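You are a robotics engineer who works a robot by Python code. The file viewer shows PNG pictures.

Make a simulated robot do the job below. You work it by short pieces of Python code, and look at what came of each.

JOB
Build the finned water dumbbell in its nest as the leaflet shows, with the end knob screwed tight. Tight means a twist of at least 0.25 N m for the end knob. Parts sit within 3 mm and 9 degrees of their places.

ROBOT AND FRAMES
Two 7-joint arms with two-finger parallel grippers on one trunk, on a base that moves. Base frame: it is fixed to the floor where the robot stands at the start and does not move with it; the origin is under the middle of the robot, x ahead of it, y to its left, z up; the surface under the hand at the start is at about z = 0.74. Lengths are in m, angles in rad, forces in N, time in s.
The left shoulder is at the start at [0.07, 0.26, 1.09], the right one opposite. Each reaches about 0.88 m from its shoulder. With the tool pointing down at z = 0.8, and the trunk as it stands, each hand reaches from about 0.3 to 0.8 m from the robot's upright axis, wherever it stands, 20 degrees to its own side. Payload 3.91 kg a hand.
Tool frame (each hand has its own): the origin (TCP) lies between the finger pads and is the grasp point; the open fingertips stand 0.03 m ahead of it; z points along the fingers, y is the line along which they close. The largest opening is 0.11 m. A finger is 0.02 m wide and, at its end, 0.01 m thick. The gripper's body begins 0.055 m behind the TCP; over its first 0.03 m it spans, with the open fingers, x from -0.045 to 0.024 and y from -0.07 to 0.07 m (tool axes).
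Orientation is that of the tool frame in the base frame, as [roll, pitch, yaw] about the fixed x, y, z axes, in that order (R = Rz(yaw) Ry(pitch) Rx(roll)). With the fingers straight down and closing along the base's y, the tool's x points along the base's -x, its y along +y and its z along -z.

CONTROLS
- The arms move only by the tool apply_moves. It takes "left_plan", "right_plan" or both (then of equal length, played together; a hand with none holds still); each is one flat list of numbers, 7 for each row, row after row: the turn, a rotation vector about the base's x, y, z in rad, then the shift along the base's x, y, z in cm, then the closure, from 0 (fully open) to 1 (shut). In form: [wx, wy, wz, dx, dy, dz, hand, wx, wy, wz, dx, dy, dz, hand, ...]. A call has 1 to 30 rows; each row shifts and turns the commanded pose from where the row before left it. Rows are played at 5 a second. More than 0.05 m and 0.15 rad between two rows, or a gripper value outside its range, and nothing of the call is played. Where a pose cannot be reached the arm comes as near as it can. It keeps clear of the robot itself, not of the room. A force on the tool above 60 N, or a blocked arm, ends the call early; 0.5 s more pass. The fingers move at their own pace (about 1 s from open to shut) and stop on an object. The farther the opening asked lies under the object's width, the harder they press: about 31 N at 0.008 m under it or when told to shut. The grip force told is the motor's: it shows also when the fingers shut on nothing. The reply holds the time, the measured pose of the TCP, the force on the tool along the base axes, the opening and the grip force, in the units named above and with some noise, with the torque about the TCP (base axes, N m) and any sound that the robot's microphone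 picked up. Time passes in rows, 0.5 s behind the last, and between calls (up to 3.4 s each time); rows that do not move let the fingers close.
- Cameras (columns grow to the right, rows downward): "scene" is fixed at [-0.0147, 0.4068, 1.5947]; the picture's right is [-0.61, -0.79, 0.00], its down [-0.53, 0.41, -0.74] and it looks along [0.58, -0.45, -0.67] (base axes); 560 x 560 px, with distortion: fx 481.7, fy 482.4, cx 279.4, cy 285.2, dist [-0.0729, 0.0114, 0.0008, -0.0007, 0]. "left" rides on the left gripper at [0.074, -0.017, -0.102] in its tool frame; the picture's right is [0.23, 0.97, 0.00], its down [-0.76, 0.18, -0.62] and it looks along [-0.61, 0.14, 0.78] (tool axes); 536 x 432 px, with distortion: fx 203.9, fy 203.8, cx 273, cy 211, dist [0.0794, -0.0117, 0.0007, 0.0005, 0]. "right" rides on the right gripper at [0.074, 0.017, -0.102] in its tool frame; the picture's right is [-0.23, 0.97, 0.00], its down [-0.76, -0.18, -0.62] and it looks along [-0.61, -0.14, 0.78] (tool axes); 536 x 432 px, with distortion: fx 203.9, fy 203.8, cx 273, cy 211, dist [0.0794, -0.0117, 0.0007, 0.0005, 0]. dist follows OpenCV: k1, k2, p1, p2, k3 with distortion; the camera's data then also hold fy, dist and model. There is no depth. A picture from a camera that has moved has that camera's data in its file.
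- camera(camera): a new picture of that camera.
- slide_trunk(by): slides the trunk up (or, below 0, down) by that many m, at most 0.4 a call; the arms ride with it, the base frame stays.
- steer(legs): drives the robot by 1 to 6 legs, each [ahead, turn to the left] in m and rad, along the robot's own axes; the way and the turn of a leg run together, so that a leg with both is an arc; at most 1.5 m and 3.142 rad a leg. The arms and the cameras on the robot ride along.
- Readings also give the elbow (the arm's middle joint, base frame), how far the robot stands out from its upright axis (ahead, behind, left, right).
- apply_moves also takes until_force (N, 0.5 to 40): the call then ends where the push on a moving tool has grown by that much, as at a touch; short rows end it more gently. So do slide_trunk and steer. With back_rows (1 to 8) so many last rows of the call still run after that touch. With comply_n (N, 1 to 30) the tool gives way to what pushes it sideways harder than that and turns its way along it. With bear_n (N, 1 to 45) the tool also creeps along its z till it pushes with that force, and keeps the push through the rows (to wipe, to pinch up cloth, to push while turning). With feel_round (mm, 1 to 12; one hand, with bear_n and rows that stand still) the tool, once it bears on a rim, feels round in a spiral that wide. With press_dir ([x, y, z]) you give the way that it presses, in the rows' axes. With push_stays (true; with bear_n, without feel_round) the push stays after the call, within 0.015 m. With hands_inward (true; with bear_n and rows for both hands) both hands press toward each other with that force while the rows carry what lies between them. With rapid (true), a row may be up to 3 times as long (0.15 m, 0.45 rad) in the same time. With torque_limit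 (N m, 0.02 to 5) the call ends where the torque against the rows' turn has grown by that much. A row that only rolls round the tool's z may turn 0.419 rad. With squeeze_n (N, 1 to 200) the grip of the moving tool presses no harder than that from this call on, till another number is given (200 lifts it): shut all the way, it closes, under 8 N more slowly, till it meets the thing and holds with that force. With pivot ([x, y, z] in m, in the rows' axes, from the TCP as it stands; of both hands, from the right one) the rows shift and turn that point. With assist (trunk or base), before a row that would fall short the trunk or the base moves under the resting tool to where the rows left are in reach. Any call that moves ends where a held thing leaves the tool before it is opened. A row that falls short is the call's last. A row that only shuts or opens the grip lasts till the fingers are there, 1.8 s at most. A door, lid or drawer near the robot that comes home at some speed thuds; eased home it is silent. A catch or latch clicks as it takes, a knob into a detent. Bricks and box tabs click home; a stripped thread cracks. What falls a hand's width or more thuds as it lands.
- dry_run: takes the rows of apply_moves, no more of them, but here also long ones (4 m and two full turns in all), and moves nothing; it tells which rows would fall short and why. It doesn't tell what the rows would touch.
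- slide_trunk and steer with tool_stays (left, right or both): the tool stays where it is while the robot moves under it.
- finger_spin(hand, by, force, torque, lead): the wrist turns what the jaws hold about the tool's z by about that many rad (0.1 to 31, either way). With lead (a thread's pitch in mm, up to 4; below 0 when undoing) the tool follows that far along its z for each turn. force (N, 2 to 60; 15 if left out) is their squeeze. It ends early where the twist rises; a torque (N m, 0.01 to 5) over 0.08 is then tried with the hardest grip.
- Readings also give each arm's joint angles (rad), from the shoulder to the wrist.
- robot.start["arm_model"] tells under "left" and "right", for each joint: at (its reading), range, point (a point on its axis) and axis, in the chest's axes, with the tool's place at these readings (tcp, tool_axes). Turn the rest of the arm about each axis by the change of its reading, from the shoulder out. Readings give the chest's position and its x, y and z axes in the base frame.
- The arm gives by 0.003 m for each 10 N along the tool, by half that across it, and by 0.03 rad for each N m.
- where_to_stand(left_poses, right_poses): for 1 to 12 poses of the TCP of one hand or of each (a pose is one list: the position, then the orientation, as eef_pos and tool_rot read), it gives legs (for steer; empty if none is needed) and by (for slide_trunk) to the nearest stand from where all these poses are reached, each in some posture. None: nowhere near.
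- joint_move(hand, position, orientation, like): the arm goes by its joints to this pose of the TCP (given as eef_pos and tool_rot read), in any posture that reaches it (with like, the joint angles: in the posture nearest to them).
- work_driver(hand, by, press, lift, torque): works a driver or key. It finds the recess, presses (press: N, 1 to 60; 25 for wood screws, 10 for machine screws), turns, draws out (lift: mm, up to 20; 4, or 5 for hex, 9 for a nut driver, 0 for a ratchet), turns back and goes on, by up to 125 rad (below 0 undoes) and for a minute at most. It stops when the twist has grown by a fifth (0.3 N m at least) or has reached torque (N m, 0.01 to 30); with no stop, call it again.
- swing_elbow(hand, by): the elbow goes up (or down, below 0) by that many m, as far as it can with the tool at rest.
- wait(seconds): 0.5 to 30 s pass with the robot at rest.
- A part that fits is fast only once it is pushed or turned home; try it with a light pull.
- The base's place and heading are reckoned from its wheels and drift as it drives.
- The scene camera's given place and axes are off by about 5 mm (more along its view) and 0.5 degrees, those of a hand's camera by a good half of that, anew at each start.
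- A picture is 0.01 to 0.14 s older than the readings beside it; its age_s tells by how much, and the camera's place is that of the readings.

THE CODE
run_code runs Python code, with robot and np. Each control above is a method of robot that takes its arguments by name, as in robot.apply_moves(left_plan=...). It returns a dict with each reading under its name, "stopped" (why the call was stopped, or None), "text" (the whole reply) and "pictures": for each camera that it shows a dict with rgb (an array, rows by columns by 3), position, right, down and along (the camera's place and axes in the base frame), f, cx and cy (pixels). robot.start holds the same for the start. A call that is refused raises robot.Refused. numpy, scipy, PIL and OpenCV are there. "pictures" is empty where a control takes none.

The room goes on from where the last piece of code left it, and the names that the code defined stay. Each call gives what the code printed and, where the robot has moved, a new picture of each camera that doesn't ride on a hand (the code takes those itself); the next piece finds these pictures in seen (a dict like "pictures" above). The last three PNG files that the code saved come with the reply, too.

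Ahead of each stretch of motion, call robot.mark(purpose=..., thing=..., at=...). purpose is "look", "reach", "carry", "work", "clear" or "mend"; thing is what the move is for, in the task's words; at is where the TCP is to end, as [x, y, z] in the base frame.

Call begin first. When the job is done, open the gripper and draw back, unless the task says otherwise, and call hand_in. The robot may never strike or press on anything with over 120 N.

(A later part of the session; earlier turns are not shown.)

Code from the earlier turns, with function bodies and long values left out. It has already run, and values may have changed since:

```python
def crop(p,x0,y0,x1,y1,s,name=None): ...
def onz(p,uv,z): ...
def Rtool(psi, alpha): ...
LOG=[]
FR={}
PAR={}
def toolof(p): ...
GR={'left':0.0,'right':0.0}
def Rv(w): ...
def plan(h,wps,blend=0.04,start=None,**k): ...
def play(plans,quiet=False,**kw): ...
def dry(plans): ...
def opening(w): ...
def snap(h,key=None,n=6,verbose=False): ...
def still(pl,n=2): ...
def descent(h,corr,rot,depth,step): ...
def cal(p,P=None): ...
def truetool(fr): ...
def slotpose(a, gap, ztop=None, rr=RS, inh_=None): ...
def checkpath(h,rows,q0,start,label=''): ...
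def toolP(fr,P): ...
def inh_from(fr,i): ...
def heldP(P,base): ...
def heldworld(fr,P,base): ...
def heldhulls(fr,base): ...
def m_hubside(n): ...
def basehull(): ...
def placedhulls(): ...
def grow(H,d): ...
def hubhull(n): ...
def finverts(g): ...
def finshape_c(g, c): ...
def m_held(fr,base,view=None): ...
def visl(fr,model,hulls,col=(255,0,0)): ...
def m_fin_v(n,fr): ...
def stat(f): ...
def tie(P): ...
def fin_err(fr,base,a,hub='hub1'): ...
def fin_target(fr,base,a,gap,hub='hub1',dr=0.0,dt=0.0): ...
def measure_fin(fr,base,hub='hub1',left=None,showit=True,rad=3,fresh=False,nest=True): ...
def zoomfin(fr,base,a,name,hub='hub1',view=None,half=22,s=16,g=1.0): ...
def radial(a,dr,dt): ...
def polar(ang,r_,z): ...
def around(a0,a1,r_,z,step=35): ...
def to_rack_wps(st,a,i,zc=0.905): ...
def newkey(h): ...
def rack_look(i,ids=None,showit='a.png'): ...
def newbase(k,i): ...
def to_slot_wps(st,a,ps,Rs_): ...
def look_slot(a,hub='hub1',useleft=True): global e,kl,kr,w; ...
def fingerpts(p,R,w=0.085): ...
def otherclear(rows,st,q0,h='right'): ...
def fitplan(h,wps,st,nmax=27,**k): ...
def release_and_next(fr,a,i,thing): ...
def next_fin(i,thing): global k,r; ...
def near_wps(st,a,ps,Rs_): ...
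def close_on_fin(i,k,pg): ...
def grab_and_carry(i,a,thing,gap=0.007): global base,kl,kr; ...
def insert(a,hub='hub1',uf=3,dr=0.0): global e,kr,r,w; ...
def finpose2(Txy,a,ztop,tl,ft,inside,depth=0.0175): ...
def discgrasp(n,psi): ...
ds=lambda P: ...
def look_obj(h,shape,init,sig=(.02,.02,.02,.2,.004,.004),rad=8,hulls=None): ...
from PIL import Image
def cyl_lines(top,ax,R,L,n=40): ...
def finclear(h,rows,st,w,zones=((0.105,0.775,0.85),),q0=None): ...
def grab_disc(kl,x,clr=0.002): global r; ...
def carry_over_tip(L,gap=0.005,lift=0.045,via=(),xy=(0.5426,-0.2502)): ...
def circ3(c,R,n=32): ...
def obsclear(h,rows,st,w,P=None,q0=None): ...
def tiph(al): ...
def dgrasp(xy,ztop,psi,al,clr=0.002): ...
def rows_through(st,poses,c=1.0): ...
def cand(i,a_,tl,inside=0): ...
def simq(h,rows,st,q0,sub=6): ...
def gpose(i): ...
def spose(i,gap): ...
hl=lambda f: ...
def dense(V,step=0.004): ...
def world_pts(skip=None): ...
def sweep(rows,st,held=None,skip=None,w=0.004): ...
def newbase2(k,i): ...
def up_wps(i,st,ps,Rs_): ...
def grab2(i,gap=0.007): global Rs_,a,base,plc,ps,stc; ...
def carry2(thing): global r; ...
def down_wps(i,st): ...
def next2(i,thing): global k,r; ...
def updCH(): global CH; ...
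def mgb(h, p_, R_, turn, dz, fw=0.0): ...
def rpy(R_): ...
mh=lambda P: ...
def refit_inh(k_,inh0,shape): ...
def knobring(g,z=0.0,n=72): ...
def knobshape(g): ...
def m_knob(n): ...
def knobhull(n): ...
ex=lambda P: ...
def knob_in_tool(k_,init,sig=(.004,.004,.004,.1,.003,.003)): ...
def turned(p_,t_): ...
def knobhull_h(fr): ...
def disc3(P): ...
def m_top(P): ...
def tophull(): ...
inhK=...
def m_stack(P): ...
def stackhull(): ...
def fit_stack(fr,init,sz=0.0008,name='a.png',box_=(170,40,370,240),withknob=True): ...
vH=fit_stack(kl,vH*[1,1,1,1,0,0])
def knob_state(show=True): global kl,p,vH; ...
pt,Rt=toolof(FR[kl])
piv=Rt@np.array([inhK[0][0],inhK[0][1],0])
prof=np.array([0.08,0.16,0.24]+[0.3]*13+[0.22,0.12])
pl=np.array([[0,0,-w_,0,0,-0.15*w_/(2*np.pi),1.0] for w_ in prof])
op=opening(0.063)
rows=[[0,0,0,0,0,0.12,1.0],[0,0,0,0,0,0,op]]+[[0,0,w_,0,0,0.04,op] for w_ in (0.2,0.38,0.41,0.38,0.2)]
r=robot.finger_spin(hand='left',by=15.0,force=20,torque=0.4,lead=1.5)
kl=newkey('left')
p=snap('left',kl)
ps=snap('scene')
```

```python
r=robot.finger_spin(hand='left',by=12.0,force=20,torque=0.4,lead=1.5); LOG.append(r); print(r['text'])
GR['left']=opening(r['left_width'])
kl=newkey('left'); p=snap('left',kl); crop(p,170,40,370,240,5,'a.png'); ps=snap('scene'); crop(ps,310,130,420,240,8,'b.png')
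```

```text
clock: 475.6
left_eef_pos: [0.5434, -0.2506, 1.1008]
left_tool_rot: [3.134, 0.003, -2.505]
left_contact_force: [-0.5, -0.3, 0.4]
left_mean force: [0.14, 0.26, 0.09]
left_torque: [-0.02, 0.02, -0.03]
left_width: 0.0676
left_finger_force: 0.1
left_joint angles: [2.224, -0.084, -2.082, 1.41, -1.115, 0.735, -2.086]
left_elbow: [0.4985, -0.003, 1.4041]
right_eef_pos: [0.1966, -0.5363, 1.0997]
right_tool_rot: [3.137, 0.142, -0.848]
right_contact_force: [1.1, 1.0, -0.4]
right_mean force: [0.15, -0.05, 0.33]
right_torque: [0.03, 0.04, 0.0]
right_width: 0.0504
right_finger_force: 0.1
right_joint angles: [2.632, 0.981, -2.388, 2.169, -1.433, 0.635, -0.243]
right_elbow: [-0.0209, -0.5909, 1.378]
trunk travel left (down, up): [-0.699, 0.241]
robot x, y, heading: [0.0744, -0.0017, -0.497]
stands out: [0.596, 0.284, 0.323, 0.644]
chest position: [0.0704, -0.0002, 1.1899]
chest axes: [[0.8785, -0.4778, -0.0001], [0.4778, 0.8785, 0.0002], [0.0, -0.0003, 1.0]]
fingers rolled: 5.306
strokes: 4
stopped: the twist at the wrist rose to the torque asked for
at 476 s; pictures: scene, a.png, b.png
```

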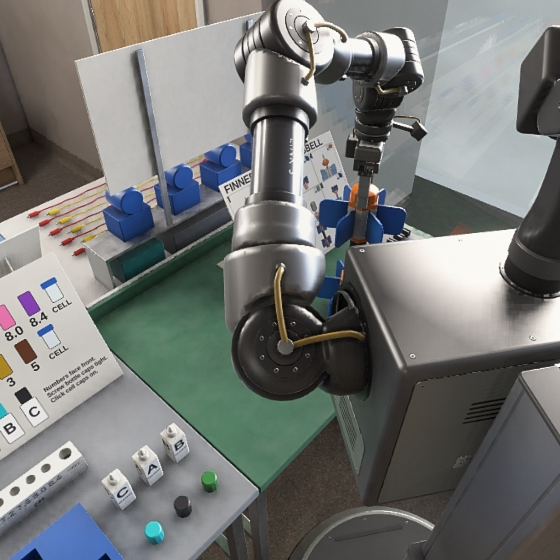

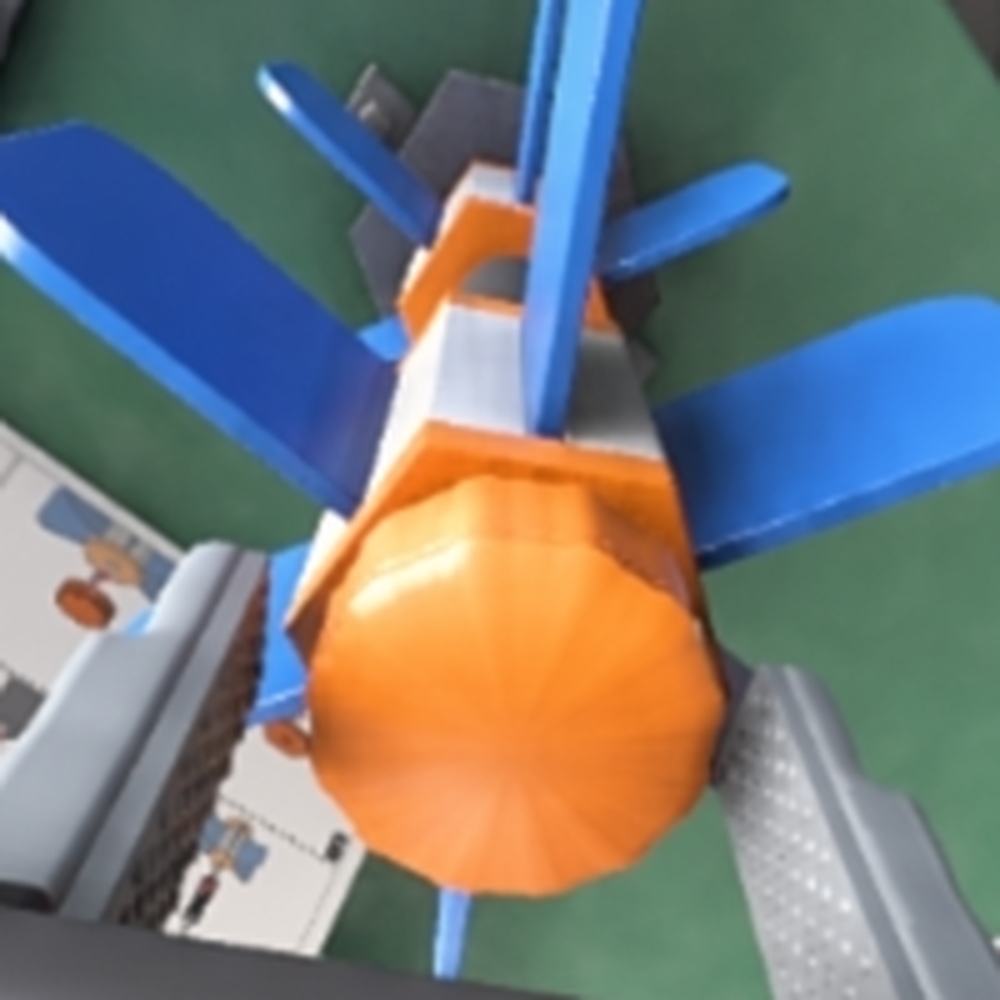

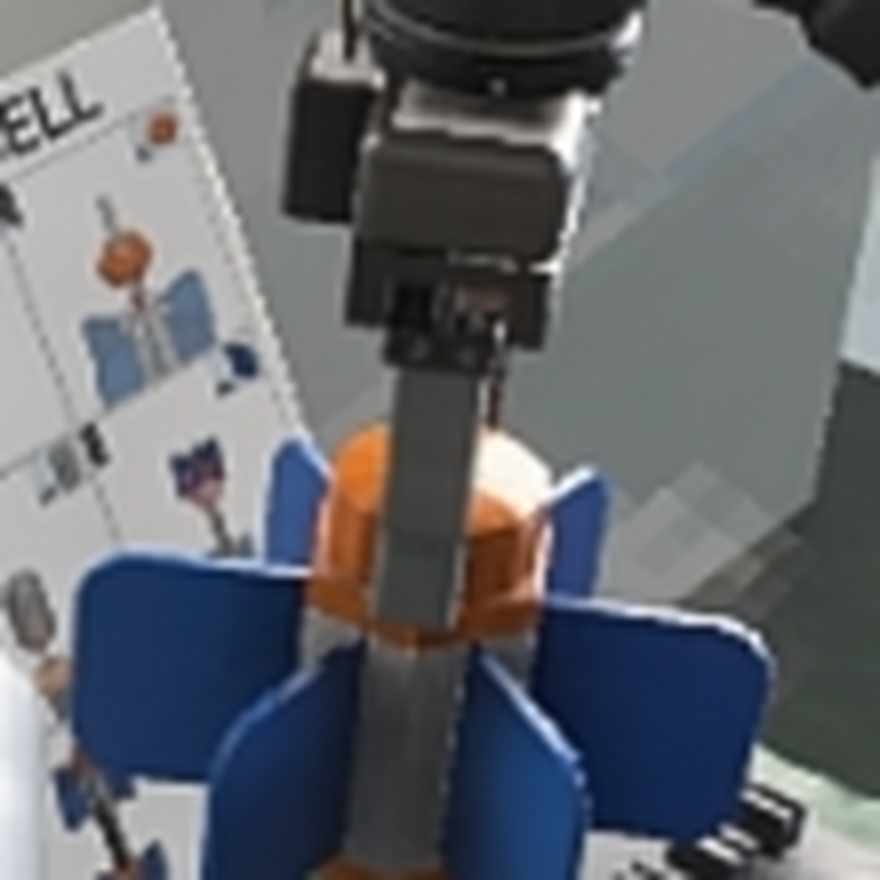

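```python
kE=kl
pt,Rt=toolof(FR[kE]); q=cal(FR[kE])
lob=onz(q,np.array([[480/5-0.5+170,545/5-0.5+40]]),1.0875)[0]; phi=np.arctan2(lob[1]+0.2503,lob[0]-0.5432)
inhE=knob_in_tool(kE,np.r_[0.5432,-0.2503,1.0875,phi,0,0]); xk=PAR['knobh'].copy(); inhK0=inhK; inhK=inhE
vE=fit_stack(kE,np.r_[0.5430,-0.2503,1.0673,0.16,0,0],name='b.png')
print('knob bottom minus disc top',xk[:3]-[0,0,PAR['kg'][2]]-vE[:3],'stack yaw',np.degrees(vE[3]))
st=(pt,Rt); psi=np.degrees(np.arctan2(Rt[1,0],Rt[0,0])); print(psi)
pE=np.array([0.56,-0.03,1.14]); RE=Rtool(psi+25,0)
wps=[(st[0]+[0,0,0.05],Rt,opening(0.09)),(pE,RE,0.0)]
plE=still(plan('left',wps,blend=0.025,start=st,v=0.028,ramp=4),2); print(len(plE),dry({'left':plE}))
p_=st[0].copy()
for row in plE: p_=p_+row[3:6]/100; print(np.round(p_,3),round(row[6],2))
```

```text
knobh [ 0.5435 -0.2488  1.0879 -2.1096 -0.0019  0.002 ] +- [0.0001 0.0001 0.0001 0.0064 0.0022 0.0023]
Lx1030 n193 0.28
rim centre in tool [-0.0006  0.0006  0.0127] axis [-0.0037  0.0077 -1.    ]
dtop [ 0.5433 -0.2489  1.0678  0.1694 -0.0019 -0.    ] +- [0.0001 0.0001 0.0003 0.0031 0.0007 0.0008]
Lx1030 n215 0.31
knob bottom minus disc top [0.0001 0.     0.0001] stack yaw 9.707621153331788
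-143.612346400727
15 every row is in reach
[ 0.543 -0.25   1.106] 0.36
[ 0.543 -0.25   1.12 ] 0.31
[ 0.544 -0.249  1.142] 0.21
[ 0.545 -0.227  1.149] 0.16
[ 0.547 -0.201  1.148] 0.14
[ 0.549 -0.175  1.147] 0.12
[ 0.551 -0.149  1.146] 0.1
[ 0.553 -0.123  1.144] 0.08
[ 0.555 -0.097  1.143] 0.06
[ 0.557 -0.071  1.142] 0.03
[ 0.559 -0.05   1.141] 0.02
[ 0.56  -0.035  1.14 ] 0.0
[ 0.56 -0.03  1.14] 0.0
[ 0.56 -0.03  1.14] 0.0
[ 0.56 -0.03  1.14] 0.0
at 476 s; pictures: scene, a.png, b.png
```

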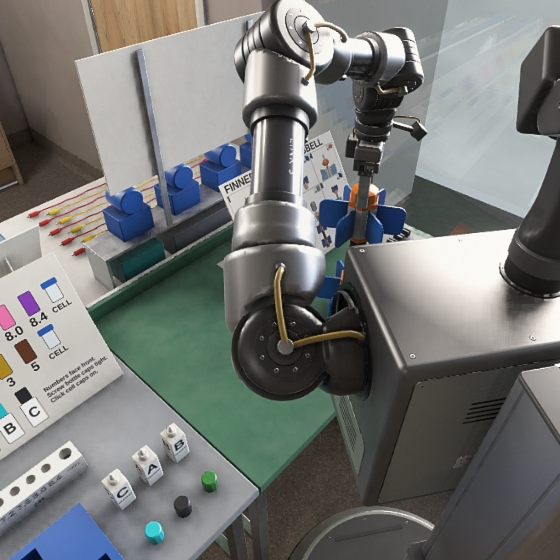

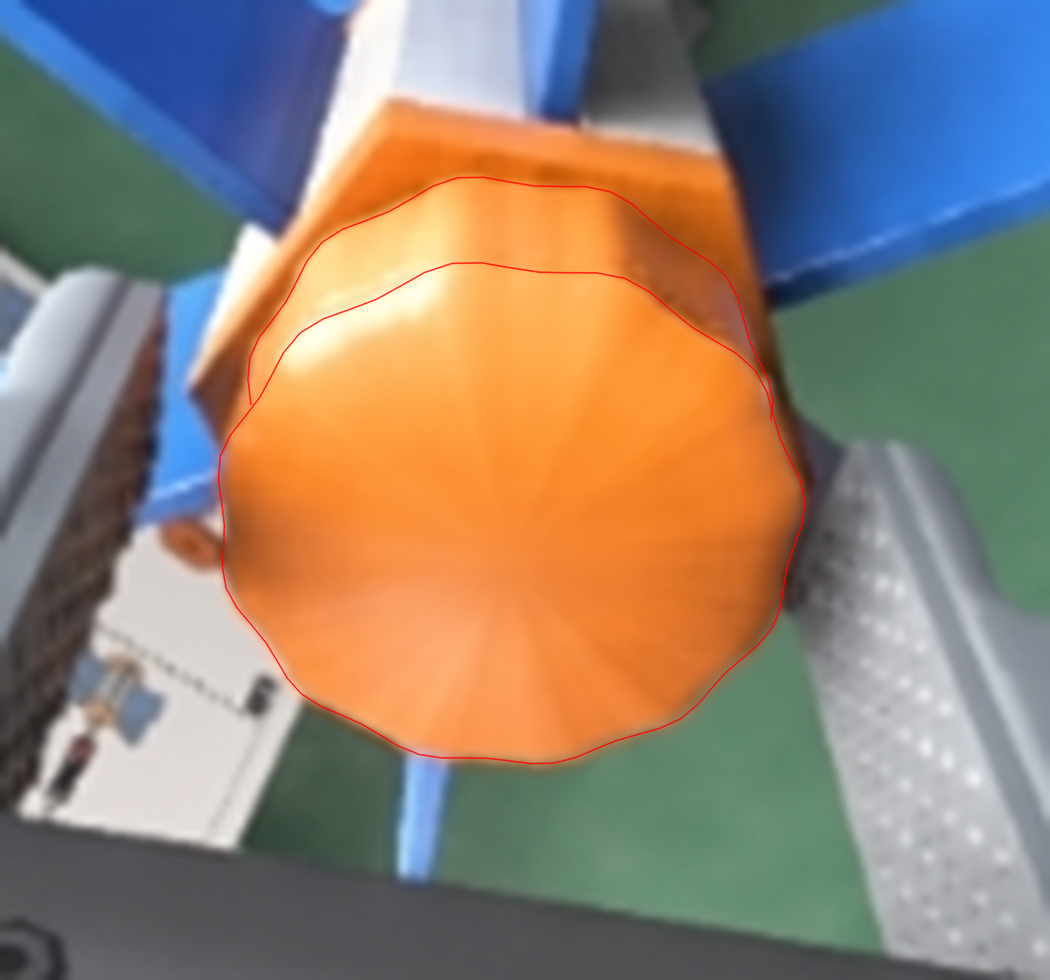

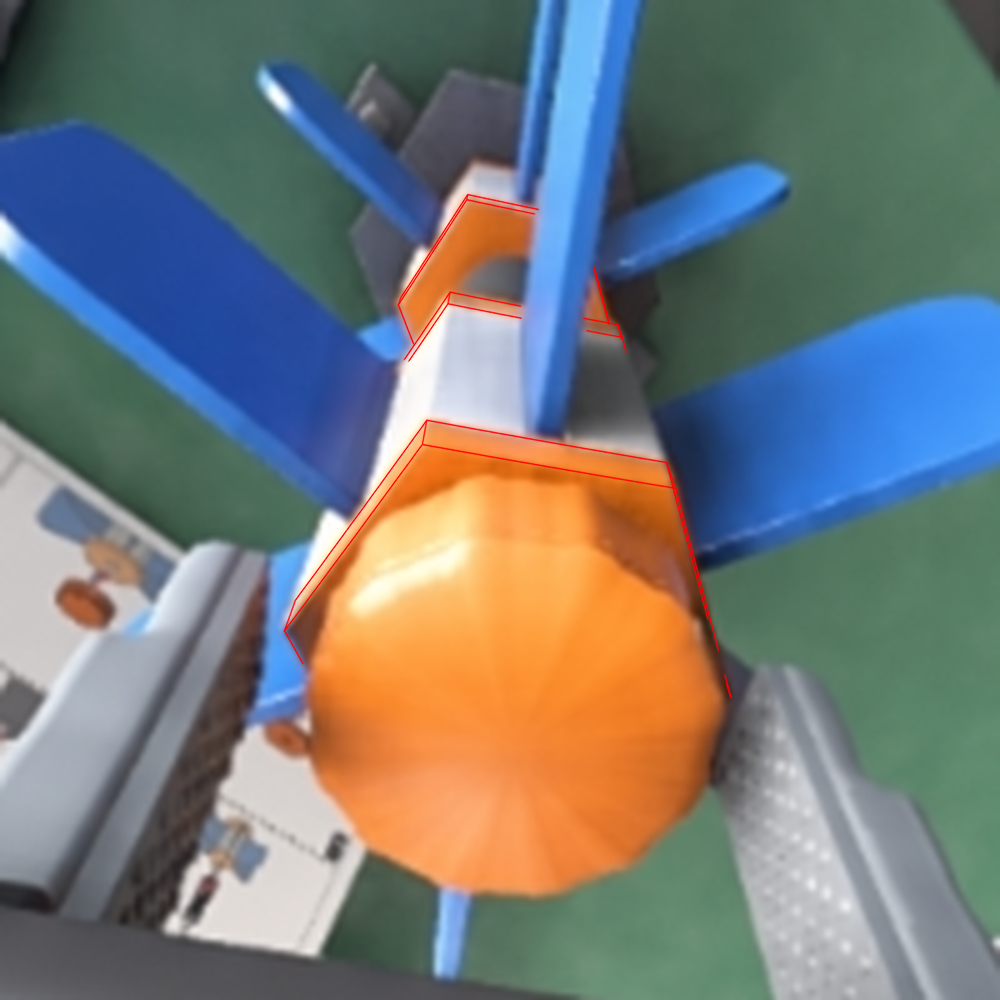

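```python
pE=np.array([0.57,-0.02,1.14])
wps=[(st[0]+[0,0,0.05],Rt,opening(0.09)),(pE,Rt,0.0)]
plE=still(plan('left',wps,blend=0.025,start=st,v=0.028,ramp=4),2); t=dry({'left':plE}); print(t); assert t=='every row is in reach'
robot.mark(purpose='clear',thing='end knob',at=[float(v) for v in pE])
r=play({'left':plE})
ps=snap('scene','S_end'); crop(ps,290,150,450,330,6,'a.png')
Image.fromarray(np.hstack([FR['S0']['rgb'],ps['rgb']])).resize((1680,840),Image.LANCZOS).save('b.png')
pr=snap('right'); pl_=snap('left'); Image.fromarray(np.hstack([pl_['rgb'],pr['rgb']])).resize((1608,648),Image.LANCZOS).save('c.png')
```

```text
every row is in reach
left: pos [ 0.5703 -0.0211  1.1406] rot [ 3.133  0.003 -2.506] F [-0.7, -0.2, -0.3] T [-0.01, -0.02, -0.03] w 0.1098 g 0.0 q [2.443, 0.503, -2.089, 2.037, -1.194, 0.651, -2.124]
["left joints allow a turn about the tool's z of: [0.873, -5.061]"]
at 479 s; pictures: scene, a.png, b.png, c.png
```

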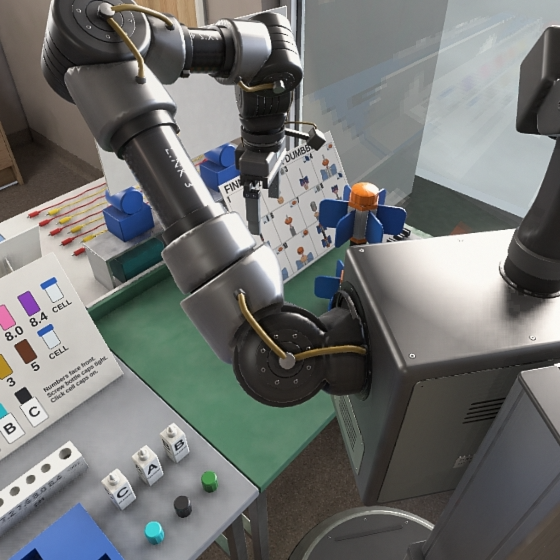

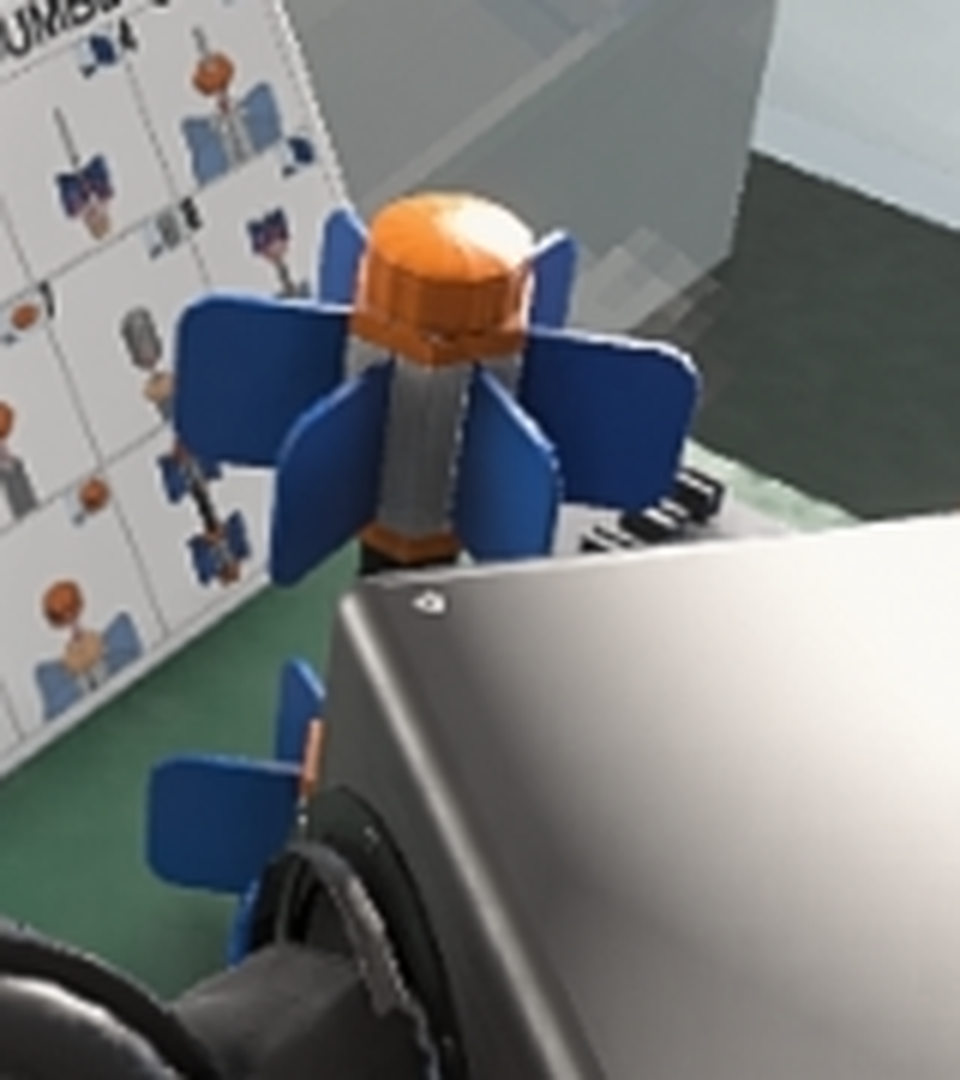

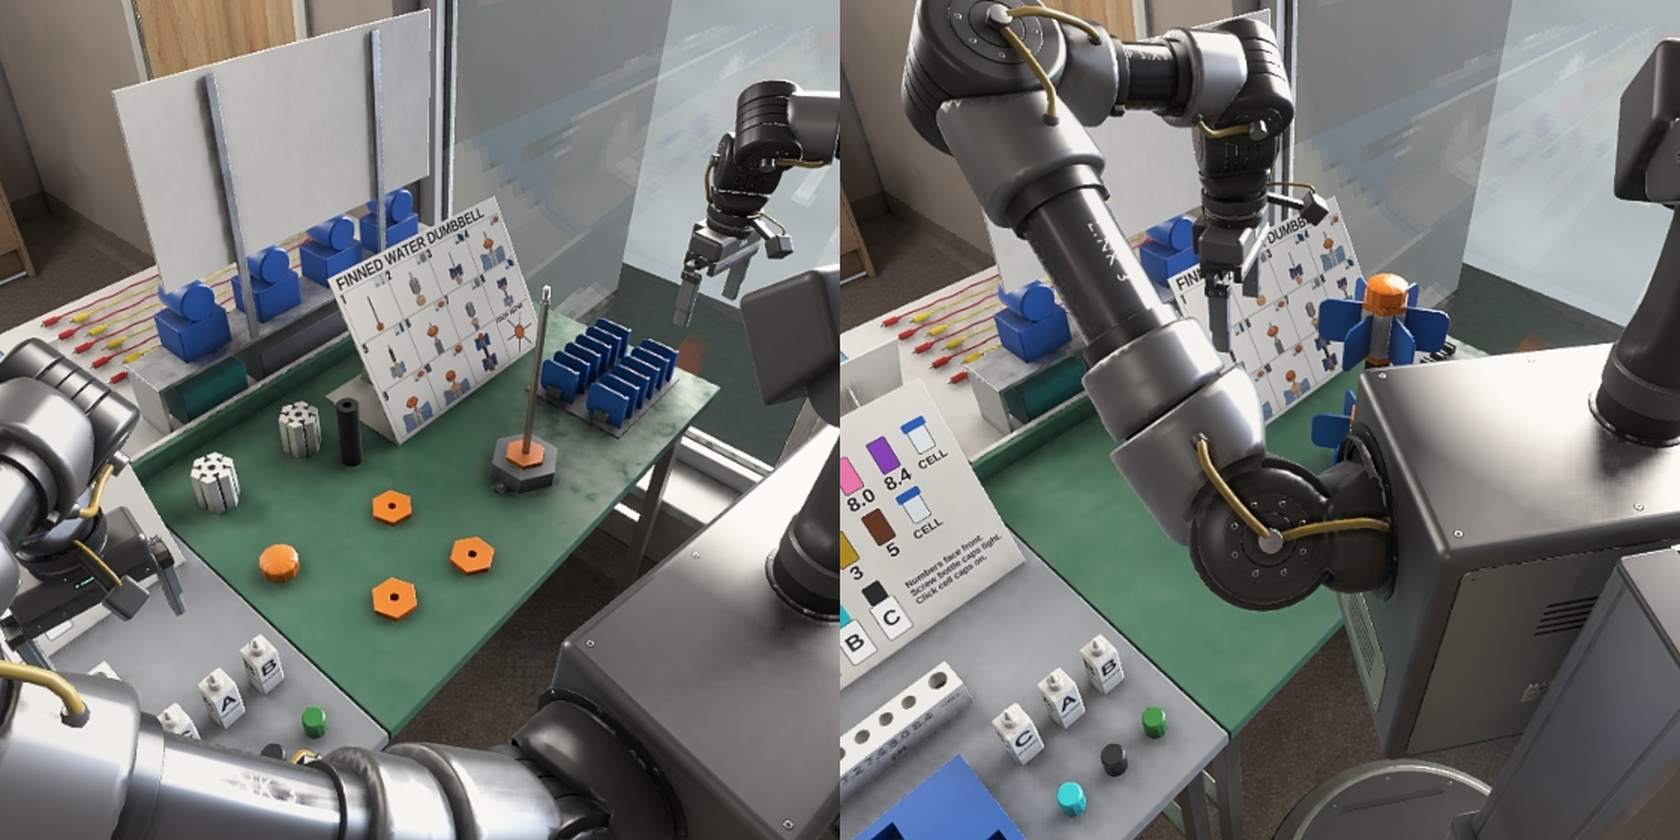

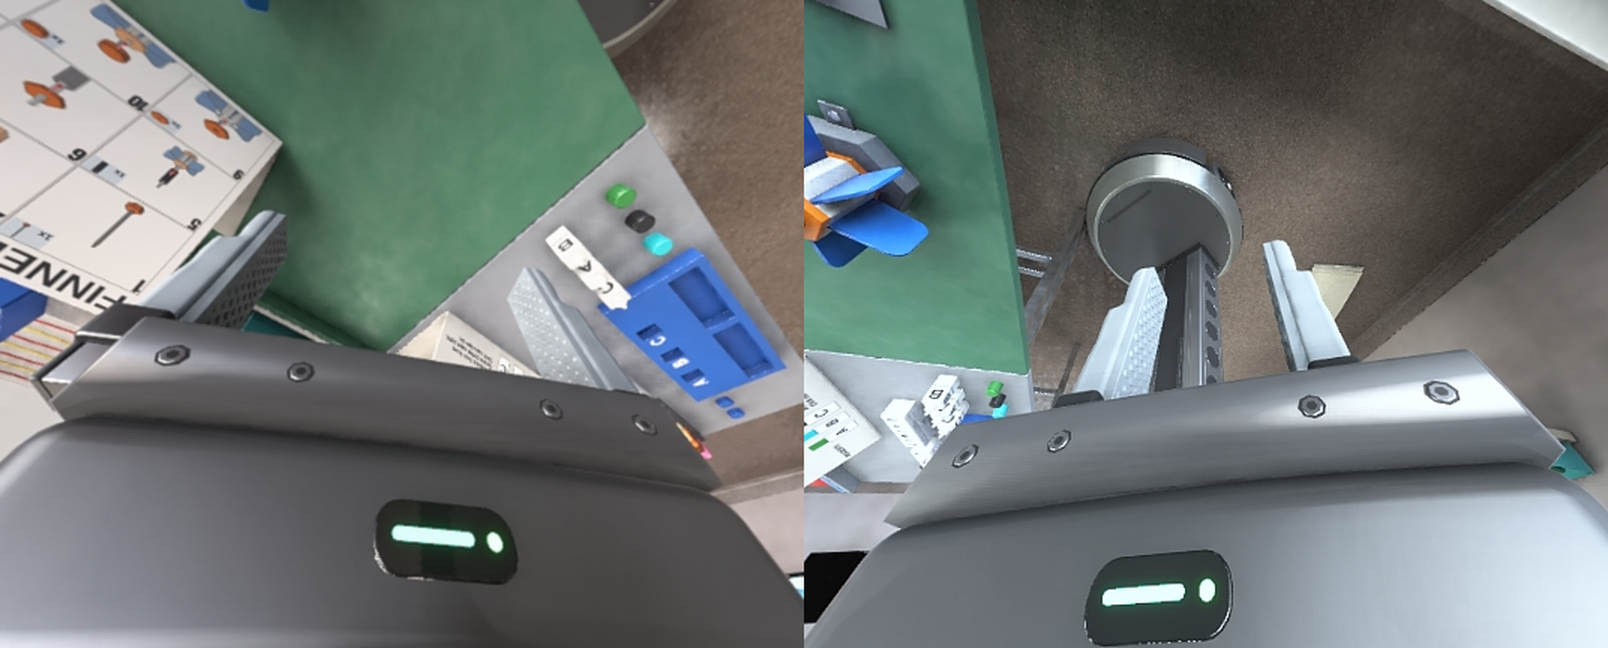

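Request:
hand_in()

```text
Handed in.
```

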